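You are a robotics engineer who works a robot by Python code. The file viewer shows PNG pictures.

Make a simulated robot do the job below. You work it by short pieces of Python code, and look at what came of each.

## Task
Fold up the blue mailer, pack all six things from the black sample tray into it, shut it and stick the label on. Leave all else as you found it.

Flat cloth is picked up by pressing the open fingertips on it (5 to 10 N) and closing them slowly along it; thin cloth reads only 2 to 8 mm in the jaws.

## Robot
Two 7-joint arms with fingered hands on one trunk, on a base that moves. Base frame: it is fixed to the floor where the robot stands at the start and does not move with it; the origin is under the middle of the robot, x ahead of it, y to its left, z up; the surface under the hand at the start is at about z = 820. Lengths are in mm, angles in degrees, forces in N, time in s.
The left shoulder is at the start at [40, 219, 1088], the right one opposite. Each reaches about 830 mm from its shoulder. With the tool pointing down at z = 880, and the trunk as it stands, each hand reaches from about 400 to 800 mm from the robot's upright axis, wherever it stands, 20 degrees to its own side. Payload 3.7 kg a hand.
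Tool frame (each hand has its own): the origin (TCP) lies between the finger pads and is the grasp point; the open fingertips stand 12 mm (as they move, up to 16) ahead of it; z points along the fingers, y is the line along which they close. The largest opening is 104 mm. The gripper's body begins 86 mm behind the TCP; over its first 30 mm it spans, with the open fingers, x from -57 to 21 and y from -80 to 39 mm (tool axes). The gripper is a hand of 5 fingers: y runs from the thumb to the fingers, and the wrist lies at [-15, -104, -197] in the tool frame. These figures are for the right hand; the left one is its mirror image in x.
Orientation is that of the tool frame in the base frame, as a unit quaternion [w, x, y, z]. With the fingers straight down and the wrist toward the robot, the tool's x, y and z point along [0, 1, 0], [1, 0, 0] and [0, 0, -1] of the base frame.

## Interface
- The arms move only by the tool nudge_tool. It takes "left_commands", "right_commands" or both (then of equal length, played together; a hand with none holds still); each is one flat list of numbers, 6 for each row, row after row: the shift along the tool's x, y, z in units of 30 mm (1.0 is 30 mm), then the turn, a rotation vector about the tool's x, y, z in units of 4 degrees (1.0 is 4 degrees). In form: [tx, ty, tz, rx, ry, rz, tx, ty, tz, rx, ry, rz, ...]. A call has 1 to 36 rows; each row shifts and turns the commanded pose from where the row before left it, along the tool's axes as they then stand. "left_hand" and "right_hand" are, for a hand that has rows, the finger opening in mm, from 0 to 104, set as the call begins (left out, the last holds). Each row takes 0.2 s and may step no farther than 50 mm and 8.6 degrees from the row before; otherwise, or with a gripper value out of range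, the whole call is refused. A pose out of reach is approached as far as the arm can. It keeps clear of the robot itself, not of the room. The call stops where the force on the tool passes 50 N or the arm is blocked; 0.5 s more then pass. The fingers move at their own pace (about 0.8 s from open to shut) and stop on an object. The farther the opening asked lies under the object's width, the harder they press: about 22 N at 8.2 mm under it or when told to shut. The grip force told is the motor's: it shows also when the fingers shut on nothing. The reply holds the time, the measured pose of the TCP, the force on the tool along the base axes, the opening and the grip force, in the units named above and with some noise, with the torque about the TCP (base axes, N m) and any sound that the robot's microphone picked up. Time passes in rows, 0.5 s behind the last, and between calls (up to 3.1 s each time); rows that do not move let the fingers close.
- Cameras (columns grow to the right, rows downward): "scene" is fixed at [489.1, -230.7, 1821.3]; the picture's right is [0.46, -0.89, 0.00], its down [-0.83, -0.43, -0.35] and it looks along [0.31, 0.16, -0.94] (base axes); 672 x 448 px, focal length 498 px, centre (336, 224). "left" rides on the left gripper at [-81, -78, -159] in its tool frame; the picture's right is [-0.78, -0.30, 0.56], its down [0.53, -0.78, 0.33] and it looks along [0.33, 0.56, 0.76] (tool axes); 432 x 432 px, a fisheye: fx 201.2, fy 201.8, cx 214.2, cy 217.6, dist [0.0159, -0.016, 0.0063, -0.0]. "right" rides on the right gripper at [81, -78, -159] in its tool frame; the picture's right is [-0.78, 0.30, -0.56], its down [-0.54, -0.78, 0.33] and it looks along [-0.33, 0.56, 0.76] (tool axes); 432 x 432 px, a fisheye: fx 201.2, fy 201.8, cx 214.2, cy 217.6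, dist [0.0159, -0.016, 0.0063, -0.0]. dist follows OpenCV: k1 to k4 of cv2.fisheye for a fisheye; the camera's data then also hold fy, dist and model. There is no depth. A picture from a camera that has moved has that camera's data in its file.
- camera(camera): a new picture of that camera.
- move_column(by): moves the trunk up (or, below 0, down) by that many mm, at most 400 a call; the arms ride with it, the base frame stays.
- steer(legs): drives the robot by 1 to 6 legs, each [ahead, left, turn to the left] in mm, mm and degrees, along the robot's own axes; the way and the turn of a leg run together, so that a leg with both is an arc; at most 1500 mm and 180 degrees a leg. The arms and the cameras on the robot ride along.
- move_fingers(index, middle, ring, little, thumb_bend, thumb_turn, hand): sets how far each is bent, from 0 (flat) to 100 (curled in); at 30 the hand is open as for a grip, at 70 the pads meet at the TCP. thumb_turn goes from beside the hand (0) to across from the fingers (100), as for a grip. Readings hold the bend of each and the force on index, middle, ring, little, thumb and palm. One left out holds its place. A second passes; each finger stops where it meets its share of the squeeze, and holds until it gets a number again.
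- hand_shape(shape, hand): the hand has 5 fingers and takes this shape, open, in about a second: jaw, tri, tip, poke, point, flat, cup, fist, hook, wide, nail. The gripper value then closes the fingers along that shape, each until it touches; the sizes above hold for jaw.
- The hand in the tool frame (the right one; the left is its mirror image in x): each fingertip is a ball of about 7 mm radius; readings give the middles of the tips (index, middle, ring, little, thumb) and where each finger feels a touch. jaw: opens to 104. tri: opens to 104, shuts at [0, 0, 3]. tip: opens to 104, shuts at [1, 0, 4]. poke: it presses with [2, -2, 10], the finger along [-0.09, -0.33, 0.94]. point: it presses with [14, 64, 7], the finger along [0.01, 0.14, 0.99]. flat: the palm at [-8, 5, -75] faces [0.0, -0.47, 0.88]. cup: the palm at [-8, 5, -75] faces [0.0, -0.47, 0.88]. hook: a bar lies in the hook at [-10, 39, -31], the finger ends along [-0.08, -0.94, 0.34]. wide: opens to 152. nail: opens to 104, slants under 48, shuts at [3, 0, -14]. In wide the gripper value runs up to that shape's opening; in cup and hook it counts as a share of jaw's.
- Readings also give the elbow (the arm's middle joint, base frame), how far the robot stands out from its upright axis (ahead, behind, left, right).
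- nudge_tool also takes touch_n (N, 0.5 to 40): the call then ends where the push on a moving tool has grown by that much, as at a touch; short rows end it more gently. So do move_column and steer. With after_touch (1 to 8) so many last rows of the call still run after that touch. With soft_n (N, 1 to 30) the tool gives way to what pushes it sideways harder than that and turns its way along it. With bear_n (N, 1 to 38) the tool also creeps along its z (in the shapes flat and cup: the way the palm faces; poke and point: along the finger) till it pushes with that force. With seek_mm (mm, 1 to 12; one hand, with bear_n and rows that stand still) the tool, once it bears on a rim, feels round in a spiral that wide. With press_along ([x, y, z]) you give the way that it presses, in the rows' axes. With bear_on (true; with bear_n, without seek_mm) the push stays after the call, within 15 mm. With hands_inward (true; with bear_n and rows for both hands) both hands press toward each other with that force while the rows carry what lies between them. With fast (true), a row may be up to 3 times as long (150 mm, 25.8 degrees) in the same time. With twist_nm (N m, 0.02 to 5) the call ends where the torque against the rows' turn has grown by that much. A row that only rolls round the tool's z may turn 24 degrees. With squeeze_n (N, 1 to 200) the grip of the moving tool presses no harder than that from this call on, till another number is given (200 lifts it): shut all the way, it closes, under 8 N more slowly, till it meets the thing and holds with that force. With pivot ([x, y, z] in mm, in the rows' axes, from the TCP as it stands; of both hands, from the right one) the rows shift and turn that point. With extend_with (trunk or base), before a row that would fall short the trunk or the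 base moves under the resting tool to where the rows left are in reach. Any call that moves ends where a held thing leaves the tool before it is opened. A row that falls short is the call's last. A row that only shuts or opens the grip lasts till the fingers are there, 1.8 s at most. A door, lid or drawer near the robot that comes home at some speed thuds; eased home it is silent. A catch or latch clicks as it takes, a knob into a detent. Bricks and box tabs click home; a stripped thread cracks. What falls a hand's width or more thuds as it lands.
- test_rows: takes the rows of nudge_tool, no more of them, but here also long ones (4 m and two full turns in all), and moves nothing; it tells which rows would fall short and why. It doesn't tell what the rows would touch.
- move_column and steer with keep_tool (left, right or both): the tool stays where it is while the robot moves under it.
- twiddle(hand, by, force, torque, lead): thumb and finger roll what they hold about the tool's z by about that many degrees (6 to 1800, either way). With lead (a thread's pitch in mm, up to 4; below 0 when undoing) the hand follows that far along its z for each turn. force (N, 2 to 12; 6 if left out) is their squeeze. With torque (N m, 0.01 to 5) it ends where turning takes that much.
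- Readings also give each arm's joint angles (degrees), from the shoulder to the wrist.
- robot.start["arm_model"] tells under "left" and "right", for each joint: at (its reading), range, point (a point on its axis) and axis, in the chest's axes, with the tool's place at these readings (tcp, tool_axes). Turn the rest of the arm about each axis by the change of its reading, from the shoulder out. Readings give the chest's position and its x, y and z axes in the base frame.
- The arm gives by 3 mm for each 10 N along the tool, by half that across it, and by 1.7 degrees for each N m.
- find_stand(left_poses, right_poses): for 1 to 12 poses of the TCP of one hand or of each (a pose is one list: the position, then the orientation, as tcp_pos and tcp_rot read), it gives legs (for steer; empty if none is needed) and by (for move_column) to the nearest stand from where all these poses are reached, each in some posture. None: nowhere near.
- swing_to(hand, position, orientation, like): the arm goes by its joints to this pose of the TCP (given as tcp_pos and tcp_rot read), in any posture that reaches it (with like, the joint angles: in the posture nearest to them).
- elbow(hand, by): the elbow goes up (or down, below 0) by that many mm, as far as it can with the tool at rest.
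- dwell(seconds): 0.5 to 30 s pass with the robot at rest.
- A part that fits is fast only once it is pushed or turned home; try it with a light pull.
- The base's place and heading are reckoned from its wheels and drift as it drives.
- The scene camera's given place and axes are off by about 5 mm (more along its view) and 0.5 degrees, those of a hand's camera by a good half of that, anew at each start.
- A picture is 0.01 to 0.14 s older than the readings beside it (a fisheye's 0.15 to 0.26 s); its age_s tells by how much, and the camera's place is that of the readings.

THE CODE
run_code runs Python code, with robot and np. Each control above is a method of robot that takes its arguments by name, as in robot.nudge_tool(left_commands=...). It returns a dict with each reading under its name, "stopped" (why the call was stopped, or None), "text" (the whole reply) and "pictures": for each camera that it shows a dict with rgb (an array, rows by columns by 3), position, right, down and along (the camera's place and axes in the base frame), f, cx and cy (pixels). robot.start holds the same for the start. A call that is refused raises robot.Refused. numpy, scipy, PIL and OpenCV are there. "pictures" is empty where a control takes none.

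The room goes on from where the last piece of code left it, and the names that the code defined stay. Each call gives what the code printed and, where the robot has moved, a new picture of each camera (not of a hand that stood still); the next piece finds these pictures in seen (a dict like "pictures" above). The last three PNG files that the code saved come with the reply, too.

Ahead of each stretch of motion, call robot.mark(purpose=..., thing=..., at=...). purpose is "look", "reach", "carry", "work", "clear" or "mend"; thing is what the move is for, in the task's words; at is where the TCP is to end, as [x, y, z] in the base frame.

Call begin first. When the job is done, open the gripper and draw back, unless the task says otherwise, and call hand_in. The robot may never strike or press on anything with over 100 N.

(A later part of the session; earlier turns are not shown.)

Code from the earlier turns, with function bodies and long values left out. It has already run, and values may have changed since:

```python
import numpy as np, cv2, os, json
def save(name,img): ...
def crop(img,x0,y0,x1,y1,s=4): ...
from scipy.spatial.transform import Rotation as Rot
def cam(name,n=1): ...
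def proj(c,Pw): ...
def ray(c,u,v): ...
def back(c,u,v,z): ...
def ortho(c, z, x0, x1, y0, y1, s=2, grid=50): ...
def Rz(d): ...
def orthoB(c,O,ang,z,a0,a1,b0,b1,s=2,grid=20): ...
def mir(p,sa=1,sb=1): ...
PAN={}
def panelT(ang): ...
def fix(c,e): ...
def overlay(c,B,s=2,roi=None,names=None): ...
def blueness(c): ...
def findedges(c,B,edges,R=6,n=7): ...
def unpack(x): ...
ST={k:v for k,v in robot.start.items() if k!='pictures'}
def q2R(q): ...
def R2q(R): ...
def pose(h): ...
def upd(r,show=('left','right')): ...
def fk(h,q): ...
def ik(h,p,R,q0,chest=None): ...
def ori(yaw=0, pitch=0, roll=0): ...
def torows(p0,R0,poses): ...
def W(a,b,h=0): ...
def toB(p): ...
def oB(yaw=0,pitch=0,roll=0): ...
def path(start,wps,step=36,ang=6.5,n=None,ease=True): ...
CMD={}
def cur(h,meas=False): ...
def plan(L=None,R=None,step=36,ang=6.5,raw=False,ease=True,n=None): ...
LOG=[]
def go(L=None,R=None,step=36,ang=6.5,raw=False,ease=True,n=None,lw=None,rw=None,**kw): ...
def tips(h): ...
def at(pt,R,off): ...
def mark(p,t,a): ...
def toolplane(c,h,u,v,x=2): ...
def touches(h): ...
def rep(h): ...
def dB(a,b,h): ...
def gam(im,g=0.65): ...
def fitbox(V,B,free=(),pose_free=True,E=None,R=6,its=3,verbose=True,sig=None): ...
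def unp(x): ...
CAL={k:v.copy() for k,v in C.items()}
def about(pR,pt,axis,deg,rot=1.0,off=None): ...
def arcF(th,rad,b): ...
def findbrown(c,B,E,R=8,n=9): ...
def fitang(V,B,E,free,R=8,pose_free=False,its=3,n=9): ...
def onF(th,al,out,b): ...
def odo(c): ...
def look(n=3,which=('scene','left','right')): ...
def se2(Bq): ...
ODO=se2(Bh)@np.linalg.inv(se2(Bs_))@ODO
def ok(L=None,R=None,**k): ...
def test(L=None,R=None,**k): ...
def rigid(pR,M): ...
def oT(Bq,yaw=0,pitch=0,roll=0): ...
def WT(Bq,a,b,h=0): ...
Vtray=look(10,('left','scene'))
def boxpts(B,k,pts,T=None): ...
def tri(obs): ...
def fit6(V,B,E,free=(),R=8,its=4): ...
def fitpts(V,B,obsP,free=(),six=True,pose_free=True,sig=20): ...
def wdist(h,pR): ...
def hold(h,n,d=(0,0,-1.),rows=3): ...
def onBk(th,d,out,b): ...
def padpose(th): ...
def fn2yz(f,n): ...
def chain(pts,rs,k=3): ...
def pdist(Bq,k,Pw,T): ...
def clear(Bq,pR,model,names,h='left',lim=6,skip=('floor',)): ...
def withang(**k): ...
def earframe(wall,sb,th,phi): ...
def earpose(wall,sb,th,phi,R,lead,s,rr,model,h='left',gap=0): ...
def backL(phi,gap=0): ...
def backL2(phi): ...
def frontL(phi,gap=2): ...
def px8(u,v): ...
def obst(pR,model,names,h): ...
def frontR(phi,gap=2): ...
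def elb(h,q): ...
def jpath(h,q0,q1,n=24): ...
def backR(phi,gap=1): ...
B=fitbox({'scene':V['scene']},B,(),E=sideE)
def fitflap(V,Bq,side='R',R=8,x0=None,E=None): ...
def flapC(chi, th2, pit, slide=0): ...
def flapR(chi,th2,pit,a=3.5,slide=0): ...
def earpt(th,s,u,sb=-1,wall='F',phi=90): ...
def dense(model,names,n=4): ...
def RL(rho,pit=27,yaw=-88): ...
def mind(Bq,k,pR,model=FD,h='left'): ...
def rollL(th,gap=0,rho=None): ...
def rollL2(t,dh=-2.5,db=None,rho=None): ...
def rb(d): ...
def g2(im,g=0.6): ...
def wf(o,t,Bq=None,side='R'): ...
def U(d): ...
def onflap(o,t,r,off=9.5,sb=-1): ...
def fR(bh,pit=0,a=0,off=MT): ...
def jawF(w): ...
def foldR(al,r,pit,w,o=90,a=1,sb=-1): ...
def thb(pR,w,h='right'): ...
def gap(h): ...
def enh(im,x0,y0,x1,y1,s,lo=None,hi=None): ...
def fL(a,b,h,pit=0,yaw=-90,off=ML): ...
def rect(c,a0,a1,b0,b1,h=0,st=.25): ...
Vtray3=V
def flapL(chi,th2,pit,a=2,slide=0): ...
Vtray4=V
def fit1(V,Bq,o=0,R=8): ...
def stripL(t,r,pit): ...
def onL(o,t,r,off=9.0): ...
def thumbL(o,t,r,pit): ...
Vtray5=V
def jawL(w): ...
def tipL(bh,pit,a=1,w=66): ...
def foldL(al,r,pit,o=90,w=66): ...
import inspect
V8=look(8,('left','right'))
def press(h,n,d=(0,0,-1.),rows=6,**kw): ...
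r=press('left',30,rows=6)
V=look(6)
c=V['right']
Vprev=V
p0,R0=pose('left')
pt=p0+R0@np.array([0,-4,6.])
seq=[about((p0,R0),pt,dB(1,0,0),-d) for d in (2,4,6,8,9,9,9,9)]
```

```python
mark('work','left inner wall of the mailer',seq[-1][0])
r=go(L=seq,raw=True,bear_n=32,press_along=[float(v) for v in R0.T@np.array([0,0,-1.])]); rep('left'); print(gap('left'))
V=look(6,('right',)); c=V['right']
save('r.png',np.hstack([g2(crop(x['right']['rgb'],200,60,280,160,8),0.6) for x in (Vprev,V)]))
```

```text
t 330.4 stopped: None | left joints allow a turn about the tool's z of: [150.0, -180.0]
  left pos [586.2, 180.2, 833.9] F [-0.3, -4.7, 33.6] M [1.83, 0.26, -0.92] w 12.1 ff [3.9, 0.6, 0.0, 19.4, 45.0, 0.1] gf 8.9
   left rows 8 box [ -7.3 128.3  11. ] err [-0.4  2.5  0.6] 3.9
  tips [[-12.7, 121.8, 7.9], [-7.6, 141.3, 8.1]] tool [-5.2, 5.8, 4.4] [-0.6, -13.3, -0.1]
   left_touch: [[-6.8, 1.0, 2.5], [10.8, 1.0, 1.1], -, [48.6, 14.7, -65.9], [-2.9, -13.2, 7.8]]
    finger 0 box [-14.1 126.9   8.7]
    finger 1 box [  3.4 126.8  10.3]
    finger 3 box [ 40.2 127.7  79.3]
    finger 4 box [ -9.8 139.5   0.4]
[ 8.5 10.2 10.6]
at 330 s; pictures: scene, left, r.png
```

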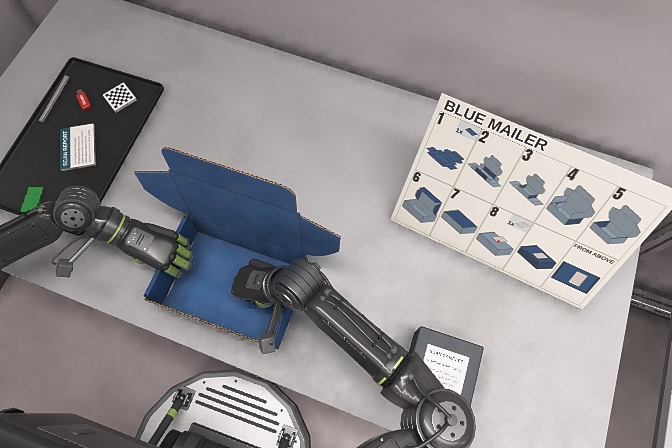

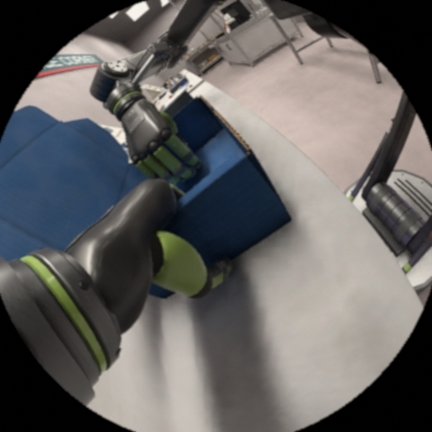

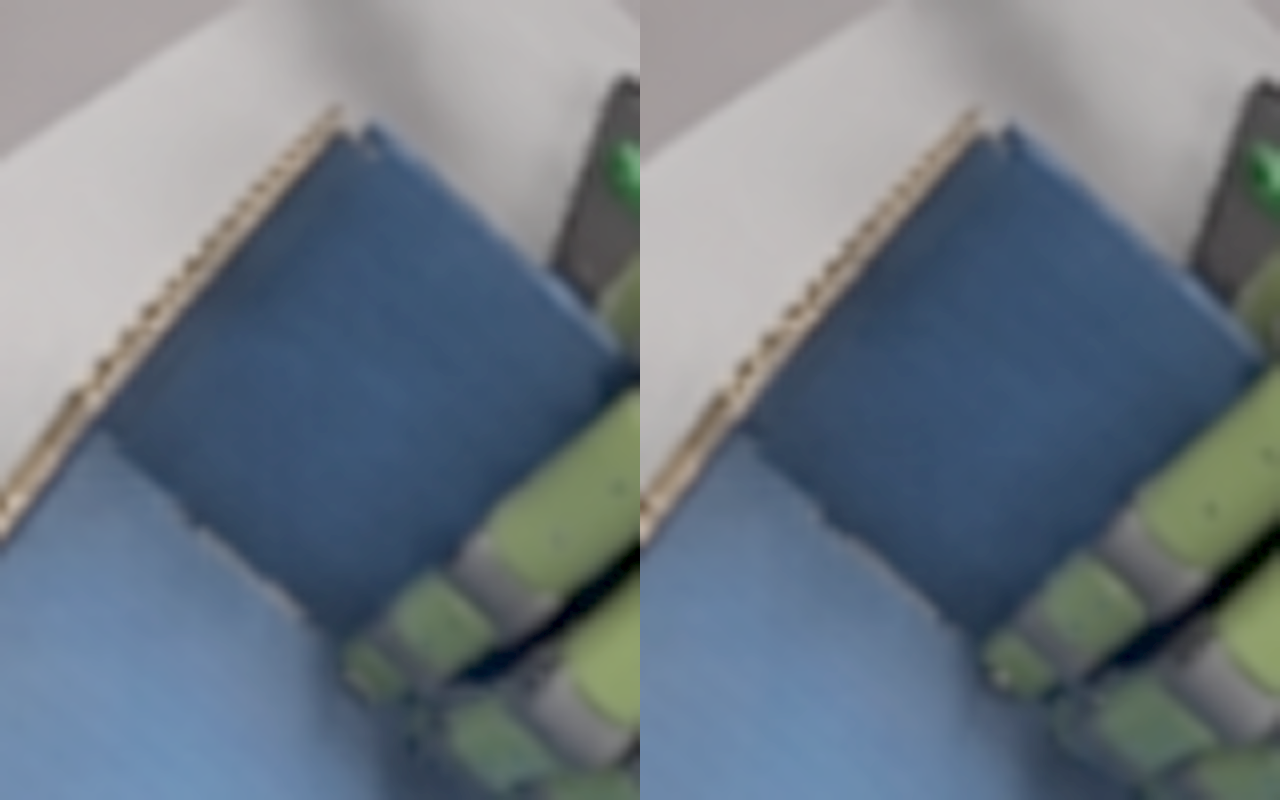

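```python
a=g2(crop(V8['right']['rgb'],200,115,260,175,12),0.6); b=g2(crop(V['right']['rgb'],205,105,265,165,12),0.6)
save('r.png',np.hstack([a,b]))
save('l.png',g2(crop(V8['left']['rgb'],220,180,300,240,12),0.6))
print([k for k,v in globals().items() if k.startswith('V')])
print(PAN.keys()); print(PAN['inL'],PAN['topL'],PAN['outL'])
```

```text
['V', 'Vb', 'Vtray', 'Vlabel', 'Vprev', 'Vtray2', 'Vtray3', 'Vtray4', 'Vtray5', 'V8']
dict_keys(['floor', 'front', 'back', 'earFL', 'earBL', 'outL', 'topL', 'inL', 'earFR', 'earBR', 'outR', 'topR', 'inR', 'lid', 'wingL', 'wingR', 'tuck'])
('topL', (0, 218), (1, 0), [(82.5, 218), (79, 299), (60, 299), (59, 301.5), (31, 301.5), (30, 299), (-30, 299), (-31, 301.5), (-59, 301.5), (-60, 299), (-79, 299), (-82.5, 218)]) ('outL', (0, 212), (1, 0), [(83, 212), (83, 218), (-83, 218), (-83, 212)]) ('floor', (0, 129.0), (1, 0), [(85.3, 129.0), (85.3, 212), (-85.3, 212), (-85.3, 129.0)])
at 330 s; pictures: r.png, l.png
```

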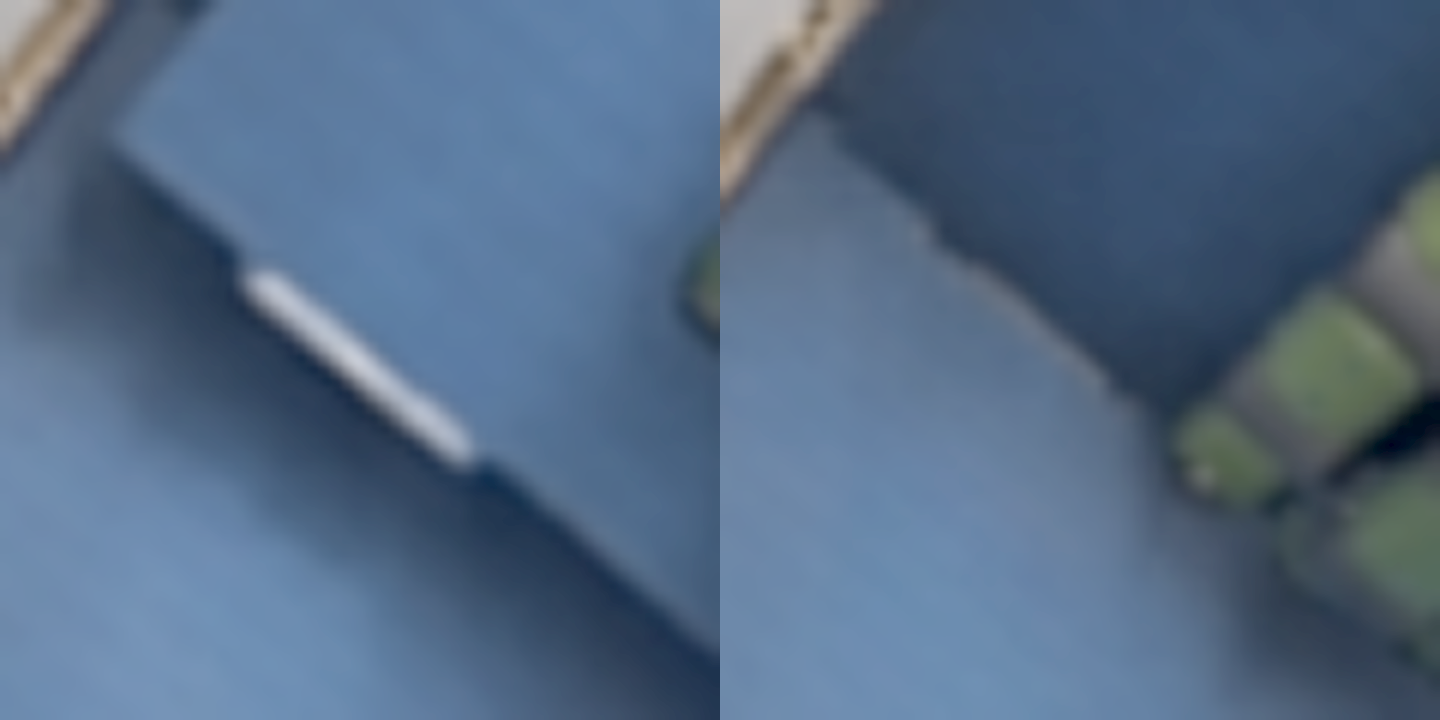

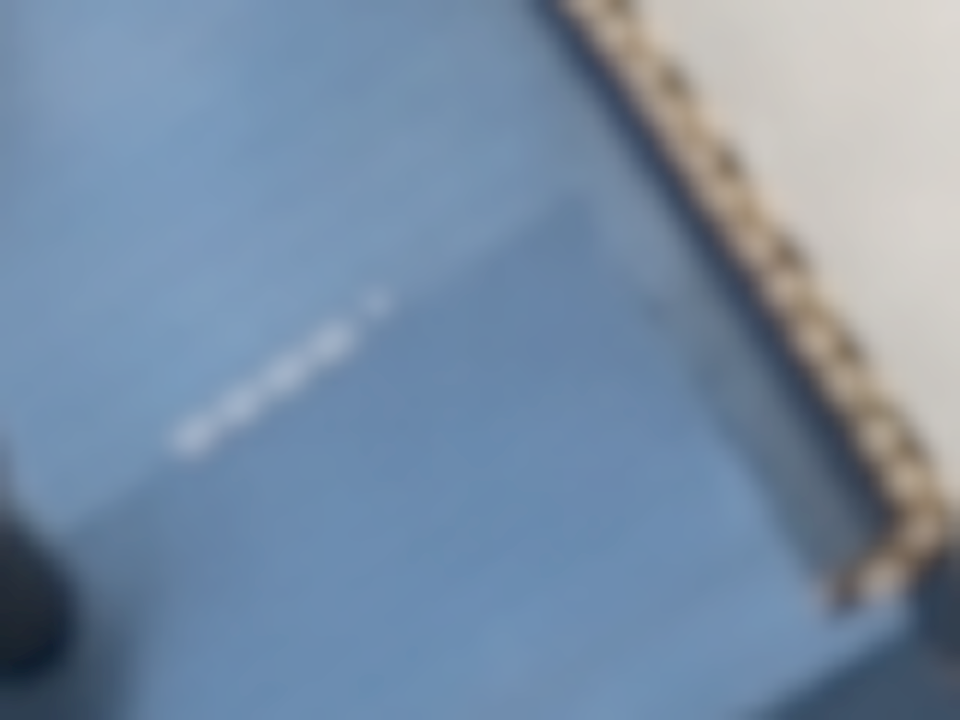

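```python
p0,R0=pose('left'); CMD['left']=(p0+[0,0,-11.],oB(-90,15.5))
w1=(W(-7,129,20),oB(-90,6)); w2=(W(-5,131.5,60),oB(-90,0)); w3=(W(-4,133,96),oB(-90,-5))
if ok(L=[w1,w2,w3],step=22,ang=5):
    mark('reach','top of the left inner wall',w3[0])
    r=go(L=[w1,w2,w3],step=22,ang=5,lw=22,squeeze_n=200); rep('left')
V=look(6,('right',)); 
save('r.png',g2(crop(V['right']['rgb'],200,50,380,200,6),0.6))
```

```text
7 rows: every row is in reach
t 333.0 stopped: None | left joints allow a turn about the tool's z of: [160.0, -200.0] / heard: click, click
  left pos [590.0, 186.7, 911.8] F [0.8, 0.2, -0.2] M [-0.01, 0.02, 0.02] w 23.7 ff [0.1, 0.0, 0.0, 0.1, 0.1, 0.0] gf 0.0
   left rows 7 box [ -2.7 134.2  88.9] err [ 1.1  1.4 -7.1] 0.5
  tips [[-7.7, 116.1, 83.2], [-3.2, 153.5, 87.9]] tool [-5.0, 18.5, 4.2] [-0.5, -19.1, 2.5]
at 333 s; pictures: scene, left, r.png
```

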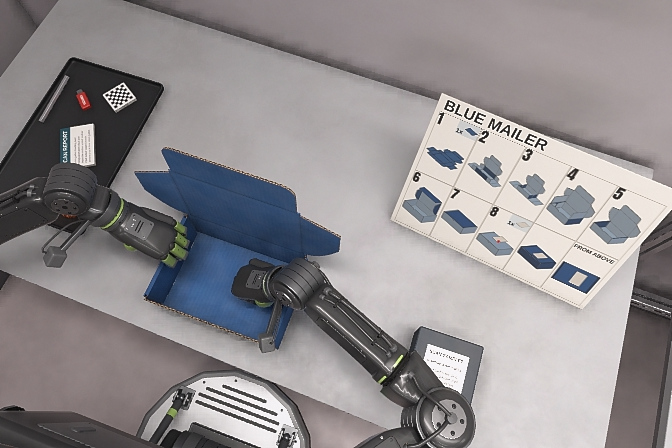

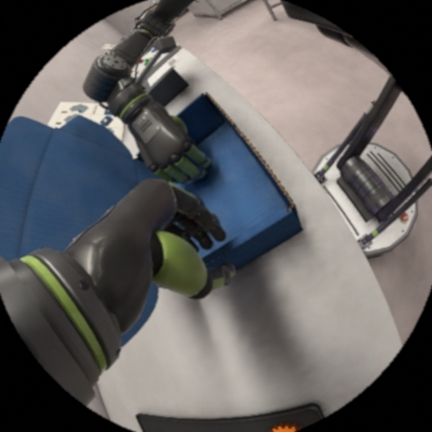

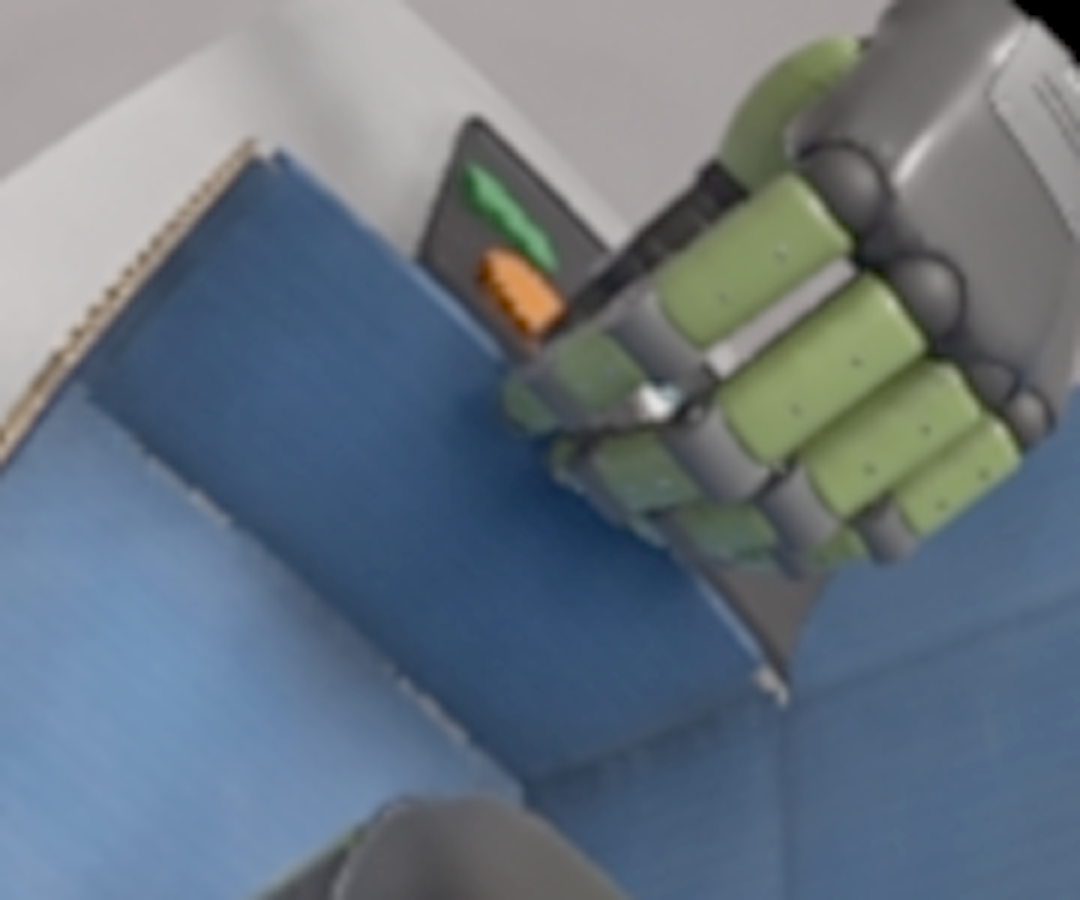

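```python
CMD.pop('left',None)
for i,r in enumerate(LOG):
    if 'right_touch' in r and r.get('right_touch') is not None:
        p=np.array(r['right_tcp_pos']); q=r['right_tcp_rot']; R=Rot.from_quat([q[1],q[2],q[3],q[0]]).as_matrix()
        pts=[(j,np.round(toB(p+R@np.array(v,float)),1).tolist()) for j,v in enumerate(r['right_touch']) if v is not None]
        if pts and pts[0][1][1]<-95 and r['clock']>200: print(i,r['clock'],r['right_finger forces'],pts)
V=look(6)
c=V['right']; O=(B['x'],B['y'])
save('r.png',g2(orthoB(c,O,B['yaw'],B['z']+82,-110,110,-170,-90,5,10),0.7))
save('l.png',g2(crop(V['left']['rgb'],165,80,255,170,10),0.6))
```

```text
72 200.6 [6.1, 1.5, 2.2, 0.1, 10.5, 0.0] [(0, [-54.4, -117.7, 55.8]), (1, [-38.1, -119.3, 53.0]), (2, [-21.4, -118.7, 53.0]), (4, [-46.9, -120.5, 55.7])]
73 202.7 [6.2, 1.7, 1.8, 0.0, 9.9, 0.1] [(0, [-53.9, -118.1, 55.2]), (1, [-38.3, -118.1, 52.8]), (2, [-21.8, -118.7, 53.4]), (4, [-46.7, -120.8, 56.1])]
74 204.5 [6.8, 2.1, 1.3, 0.0, 10.1, 0.1] [(0, [-54.7, -118.2, 55.2]), (1, [-37.5, -117.6, 53.2]), (2, [-21.6, -117.2, 53.4]), (4, [-47.5, -121.1, 56.1])]
75 205.7 [6.7, 2.4, 0.9, 0.1, 9.8, 0.0] [(0, [-55.9, -118.6, 55.6]), (1, [-39.1, -117.6, 53.3]), (2, [-22.5, -118.6, 53.4]), (4, [-48.0, -121.4, 56.5])]
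76 206.8 [6.5, 2.5, 0.9, 0.1, 9.7, 0.1] [(0, [-55.7, -117.5, 56.0]), (1, [-38.7, -117.6, 54.3]), (2, [-21.6, -118.5, 53.7]), (4, [-48.0, -119.9, 55.8])]
77 207.8 [6.6, 2.4, 0.8, 0.1, 9.7, 0.0] [(0, [-55.8, -118.5, 56.0]), (1, [-38.4, -118.8, 53.6]), (2, [-22.1, -118.8, 53.6]), (4, [-47.6, -120.9, 56.3])]
79 220.0 [0.0, 0.8, 0.0, 0.0, 0.0, 0.0] [(1, [0.4, -117.6, 144.0])]
85 234.1 [6.4, 1.9, 1.2, 1.7, 15.4, 0.0] [(0, [-12.9, -98.2, 22.8]), (1, [3.5, -98.8, 24.3]), (2, [20.7, -98.6, 26.3]), (3, [38.9, -109.2, 82.4]), (4, [-6.5, -118.4, 23.2])]
86 235.3 [6.1, 2.2, 0.9, 1.9, 15.1, 0.0] [(0, [-12.8, -99.7, 22.6]), (1, [2.9, -99.2, 24.2]), (2, [20.4, -99.8, 27.5]), (3, [38.5, -108.0, 81.6]), (4, [-7.0, -118.4, 22.4])]
87 237.4 [8.4, 3.3, 1.5, 5.0, 13.8, 0.0] [(0, [-15.5, -104.9, 22.3]), (1, [1.0, -104.3, 23.2]), (2, [17.4, -104.3, 28.0]), (3, [36.0, -112.2, 81.6]), (4, [-10.2, -121.5, 23.6])]
88 238.5 [4.9, 5.3, 4.7, 0.0, 12.3, 0.0] [(0, [-20.8, -106.5, 21.0]), (1, [3.5, -106.2, 21.1]), (2, [19.4, -106.7, 25.6]), (4, [-8.8, -122.8, 23.7])]
89 239.6 [4.9, 5.3, 4.5, 0.0, 11.9, 0.1] [(0, [-20.2, -106.1, 21.5]), (1, [4.0, -106.6, 20.9]), (2, [19.2, -106.9, 25.5]), (4, [-9.7, -123.1, 24.4])]
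90 240.9 [5.3, 5.2, 4.6, 0.0, 11.8, 0.0] [(0, [-20.6, -106.8, 21.5]), (1, [3.9, -106.0, 20.0]), (2, [20.0, -106.3, 27.3]), (4, [-10.3, -122.1, 25.0])]
91 242.8 [10.8, 5.6, 4.7, 0.0, 10.3, 0.1] [(0, [-21.1, -116.6, 81.9]), (1, [3.1, -112.0, 20.8]), (2, [19.2, -112.6, 26.4]), (4, [-11.5, -126.4, 28.1])]
93 246.8 [9.9, 3.1, 1.5, 0.1, 17.9, 0.1] [(0, [-15.4, -115.3, 18.8]), (1, [0.5, -115.3, 19.9]), (2, [18.7, -115.4, 23.1]), (4, [-9.7, -124.7, 22.7])]
94 248.5 [11.5, 3.9, 1.8, 0.0, 19.8, 0.1] [(0, [-13.7, -117.6, 13.7]), (1, [2.5, -117.0, 14.2]), (2, [20.0, -116.3, 18.4]), (4, [-7.4, -126.6, 19.1])]
97 257.1 [34.6, 0.0, 0.1, 0.0, 0.1, 0.0] [(0, [-6.5, -121.3, 85.4])]
at 333 s; pictures: r.png, l.png
```

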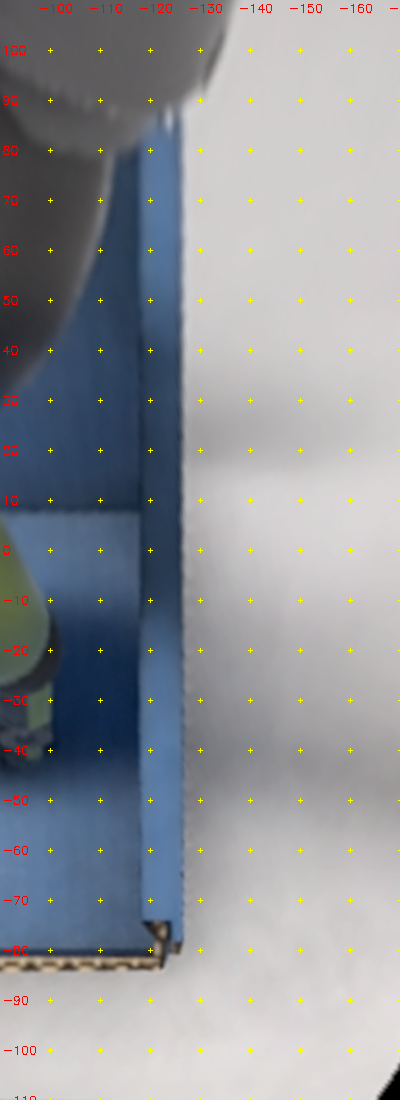

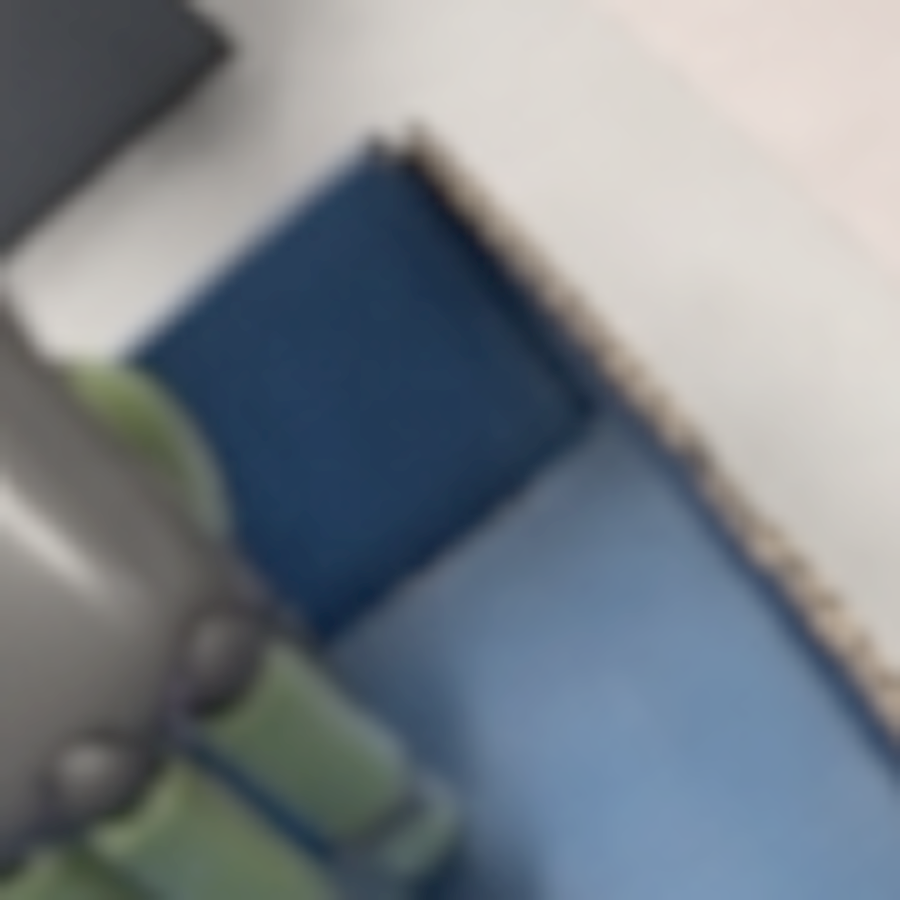

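```python
Vseat=V
p0,R0=pose('right'); CMD['right']=(p0+[0,0,-12.],R0)
Lw=[(W(-3,128,101),oB(-90,-4)),(W(-4,88,102),oB(-90,-3)),(W(-4,62,72),oB(-90,-3)),(W(-4,60,17),oB(-90,-3))]
Rw=[(W(-4,-57,40),oB(90,-4)),(W(-4,-64,85),oB(90,-5)),(W(-4,-92,106),oB(90,-7)),(W(-4,-121,103),oB(90,-9))]
if ok(L=Lw,R=Rw,step=26):
    mark('reach','floor and right inner wall of the mailer',Lw[-1][0])
    r=go(L=Lw,R=Rw,step=26,lw=6,rw=26); rep('left'); rep('right')
V=look(8)
save('l.png',np.hstack([g2(crop(V['left']['rgb'],432-300,60,432-200,160,7),0.6)[:,::-1],g2(crop(Vseat['right']['rgb'] if 0 else Vprev['right']['rgb'],200,60,300,160,7),0.6)]))
```

```text
7 rows: every row is in reach
t 335.5 stopped: None | left joints allow a turn about the tool's z of: [140.0, -160.0] / right joints allow a turn about the tool's z of: [200.0, -160.0]
  left pos [598.9, 113.3, 838.0] F [0.1, -0.4, -0.7] M [-0.02, 0.0, 0.02] w 6.7 ff [0.0, 0.1, 0.0, 0.0, 0.0, 0.0] gf 0.1
  right pos [624.7, -69.6, 922.4] F [1.2, -0.4, -0.2] M [0.05, -0.01, 0.02] w 26.4 ff [0.0, 0.1, 0.1, 0.0, 0.1, 0.0] gf 0.0
   left rows 7 box [-3.7 60.3 15.1] err [ 0.3  0.4 -1.9] 0.4
   right rows 7 box [  -2.5 -124.4   99.5] err [ 2.  -3.2 -3.5] 0.7
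  tips [[-9.3, 50.5, 10.3], [-3.6, 71.2, 12.9]] tool [-5.6, 10.1, 4.2] [0.1, -10.7, 2.8]
  tips [[-9.2, -104.7, 92.6], [-2.4, -145.1, 100.3]] tool [6.6, 20.6, 3.6] [0.0, -20.6, 2.6]
at 335 s; pictures: scene, right, left, l.png
```

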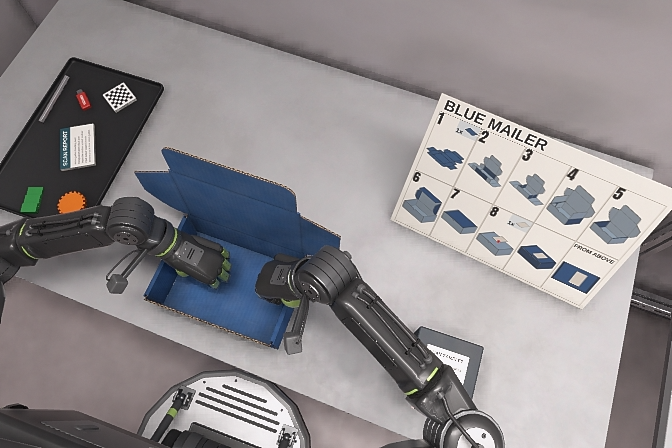

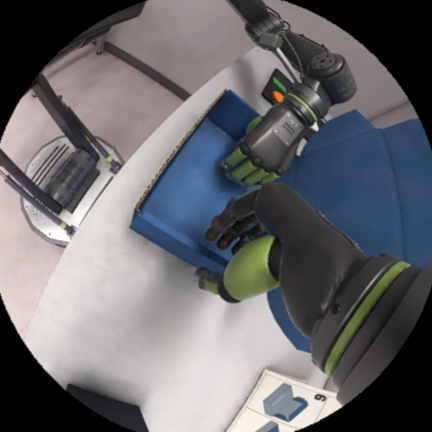

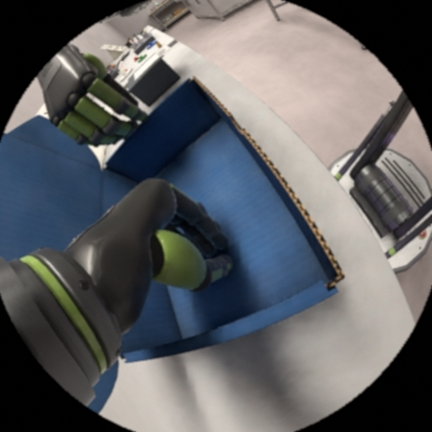

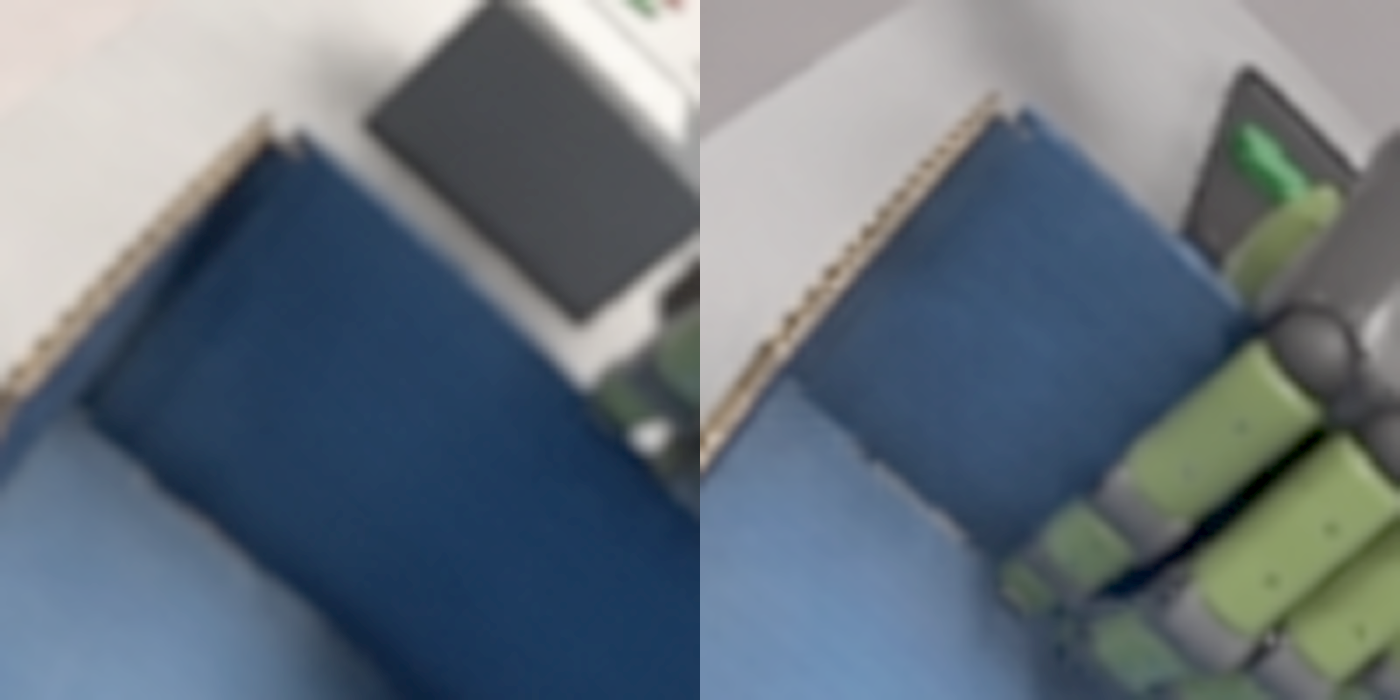

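```python
CMD.pop('left',None); CMD.pop('right',None)
mark('work','floor of the mailer',W(-4,60,11)); hold('left',22,rows=2)
offR=np.array([-2.5,10,4.])
t1=at(W(0,-119,97),oB(90,-6),offR); t2=at(W(0,-119,96),oB(90,-6),offR); t3=at(W(0,-119,84),oB(90,-6),offR)
mark('reach','top of the right inner wall',t3[0])
seq=[t1,t1,t2]+path(t2,[t3],step=3,ease=False)
r=go(R=seq,raw=True,rw=6,touch_n=4); rep('right'); print(ST['right_fingertips'],np.round([toB(t) for t in tips('right')],1))
```

```text
t 336.4 stopped: None | left joints allow a turn about the tool's z of: [140.0, -160.0]
  left pos [598.9, 111.5, 834.3] F [-0.2, 0.3, 15.7] M [0.03, 0.08, 0.0] w 6.9 ff [6.7, 2.1, 0.0, 0.1, 6.5, 0.0] gf 0.1
   left_touch: [[-9.6, 8.0, 11.0], [7.1, 6.5, 10.6], -, -, [-3.8, -14.7, 12.4]]
    finger 0 box [-13.5  51.1   0. ]
    finger 1 box [ 3.2 52.6  0.4]
    finger 4 box [-7.7 73.8 -0.3]
t 338.4 stopped: stopped in row 7 (right hand): the force on the tool changed by as much as was asked; the commanded pose now lies on the row's line, as far along as the tool got | right joints allow a turn about the tool's z of: [200.0, -160.0] / heard: click, click / stopped in row 7 (right hand): the force on the tool changed by as much as was asked; the commanded pose now lies on the row's line, as far along as the tool got
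  right pos [622.9, -73.8, 917.8] F [-0.1, -1.1, 1.0] M [-0.05, 0.03, 0.0] w 7.1 ff [1.8, 0.0, 0.1, 0.1, 0.0, 0.0] gf 0.0
   right rows 7 box [  -4.8 -128.3   94.9] err [-2.3 -0.1  5.9] 0.1
  tips [[-10.3, -120.3, 89.7], [-5.2, -139.7, 92.9]] tool [5.5, 8.5, 4.3] [0.4, -11.1, 3.2]
   right_touch: [[9.9, 10.1, 12.7], -, -, -, -]
    finger 0 box [ -14.7 -119.6   81.2]
[[5.5, 8.5, 4.3], [-10.8, 9.7, 3.5], [-27.0, 10.8, 0.3], [-43.6, 13.0, -12.0], [0.4, -11.1, 3.2]] [[ -10.3 -120.3   89.7]
 [   6.  -119.    90.4]
 [  22.2 -117.6   93.5]
 [  38.8 -114.1  105.5]
 [  -5.2 -139.7   92.9]]
at 338 s; pictures: scene, right, left
```

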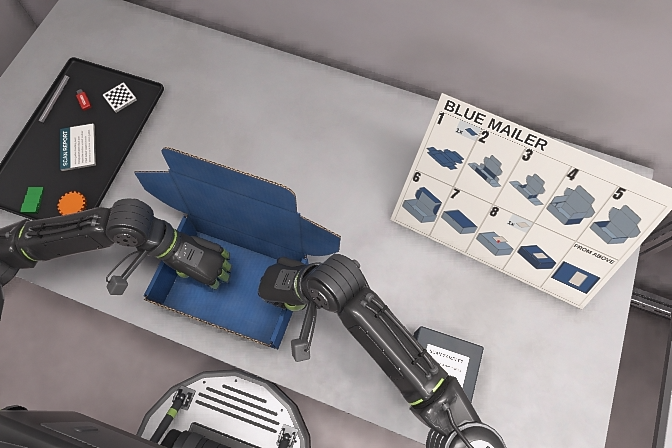

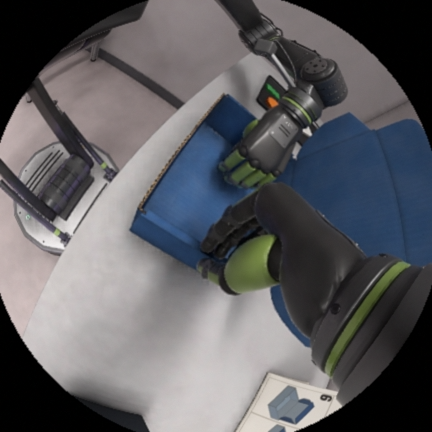

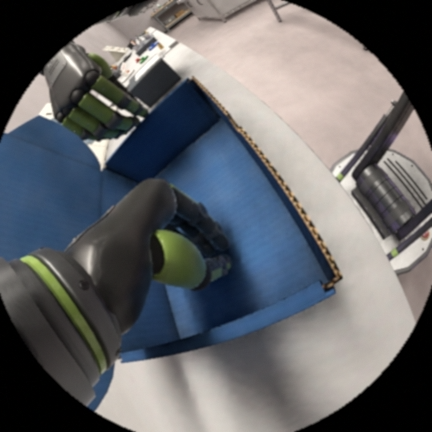

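```python
V=look(10)
Vs0=V
save('s.png',g2(ortho(V['scene'],826,500,980,400,780,2.6,50),0.7))
ims=[]
for nm in ['Vtray','Vtray2','Vtray3','Vtray4','Vtray5']:
    c=globals()[nm]['left']; print(nm,np.round(c['position']),np.round(c['along'],2))
    ims.append(g2(ortho(c,826,500,980,400,780,1.1,100),0.7))
ims.append(np.zeros_like(ims[0]))
save('l.png',np.vstack([np.hstack(ims[:3]),np.hstack(ims[3:])]))
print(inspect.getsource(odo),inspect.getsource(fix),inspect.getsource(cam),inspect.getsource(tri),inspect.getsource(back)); print(ODO,CAL)
```

```text
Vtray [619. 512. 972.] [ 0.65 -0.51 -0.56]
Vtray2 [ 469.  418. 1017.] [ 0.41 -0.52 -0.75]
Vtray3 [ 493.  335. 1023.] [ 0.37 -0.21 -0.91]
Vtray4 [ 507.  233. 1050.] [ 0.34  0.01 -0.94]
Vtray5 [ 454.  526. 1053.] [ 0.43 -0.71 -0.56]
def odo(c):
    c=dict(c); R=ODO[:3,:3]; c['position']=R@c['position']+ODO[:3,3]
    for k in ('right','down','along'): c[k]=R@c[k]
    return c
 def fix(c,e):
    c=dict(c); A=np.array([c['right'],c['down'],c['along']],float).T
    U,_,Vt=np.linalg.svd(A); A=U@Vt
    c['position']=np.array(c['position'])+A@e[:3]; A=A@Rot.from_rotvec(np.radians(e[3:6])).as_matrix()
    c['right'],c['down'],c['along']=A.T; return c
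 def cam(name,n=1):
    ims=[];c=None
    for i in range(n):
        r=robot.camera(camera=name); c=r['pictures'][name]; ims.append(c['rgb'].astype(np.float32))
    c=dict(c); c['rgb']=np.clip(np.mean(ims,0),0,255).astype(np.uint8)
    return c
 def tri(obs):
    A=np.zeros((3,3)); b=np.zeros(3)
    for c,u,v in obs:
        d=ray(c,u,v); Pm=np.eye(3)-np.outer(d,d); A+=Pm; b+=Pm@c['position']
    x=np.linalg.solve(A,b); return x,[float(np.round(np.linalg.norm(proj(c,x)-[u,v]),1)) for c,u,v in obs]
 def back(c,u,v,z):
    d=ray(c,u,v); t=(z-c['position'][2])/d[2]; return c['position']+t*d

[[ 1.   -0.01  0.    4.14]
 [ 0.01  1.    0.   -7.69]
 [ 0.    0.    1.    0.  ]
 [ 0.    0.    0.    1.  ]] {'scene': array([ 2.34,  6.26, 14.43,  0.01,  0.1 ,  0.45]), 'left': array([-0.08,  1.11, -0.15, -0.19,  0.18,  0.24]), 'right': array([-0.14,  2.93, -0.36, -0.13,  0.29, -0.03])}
at 338 s; pictures: s.png, l.png
```

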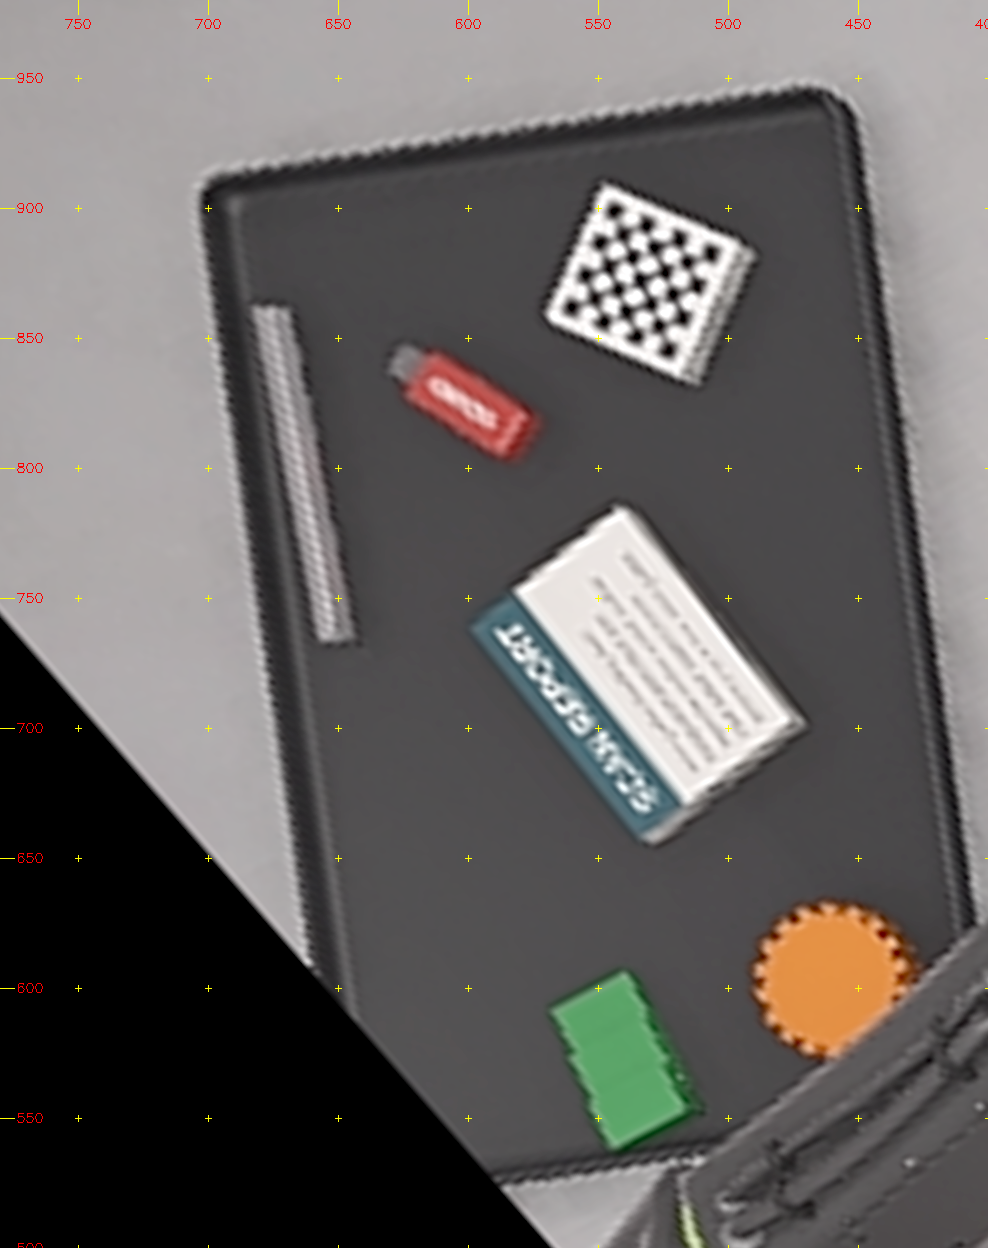

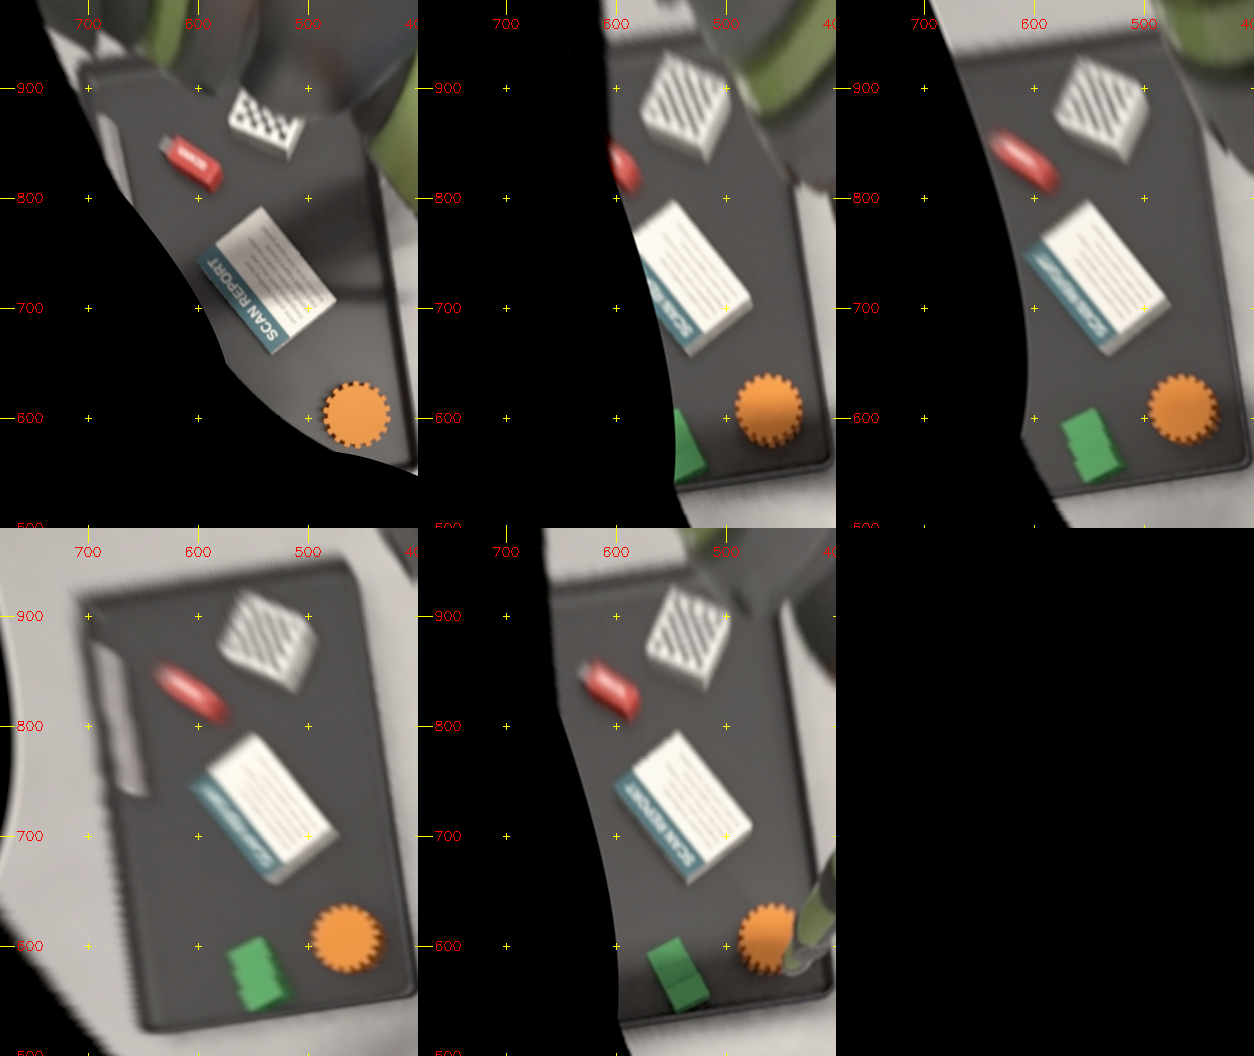

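```python
def ov(c,z,cx,cy,r,s): return g2(ortho(c,z,cx-r,cx+r,cy-r,cy+r,s,0),0.7)
cams=[Vs0['scene'],Vtray['left'],Vtray5['left'],Vtray3['left'],Vtray4['left']]
objs={'gear':(602,460,45),'block':(572,541,45),'book':(720,535,75),'tile':(875,532,55),'usb':(827,603,45),'bar':(800,665,80)}
rows=[]
for k,(x,y,r) in objs.items():
    rows.append(np.hstack([cv2.resize(ov(c,823,x,y,r,140/r),(280,280)) for c in cams]))
save('a.png',np.vstack(rows[:3])); save('b.png',np.vstack(rows[3:]))
print([np.round(c['position']) for c in cams])
```

```text
[array([ 495., -237., 1806.]), array([619., 512., 972.]), array([ 454.,  526., 1053.]), array([ 493.,  335., 1023.]), array([ 507.,  233., 1050.])]
at 338 s; pictures: a.png, b.png
```

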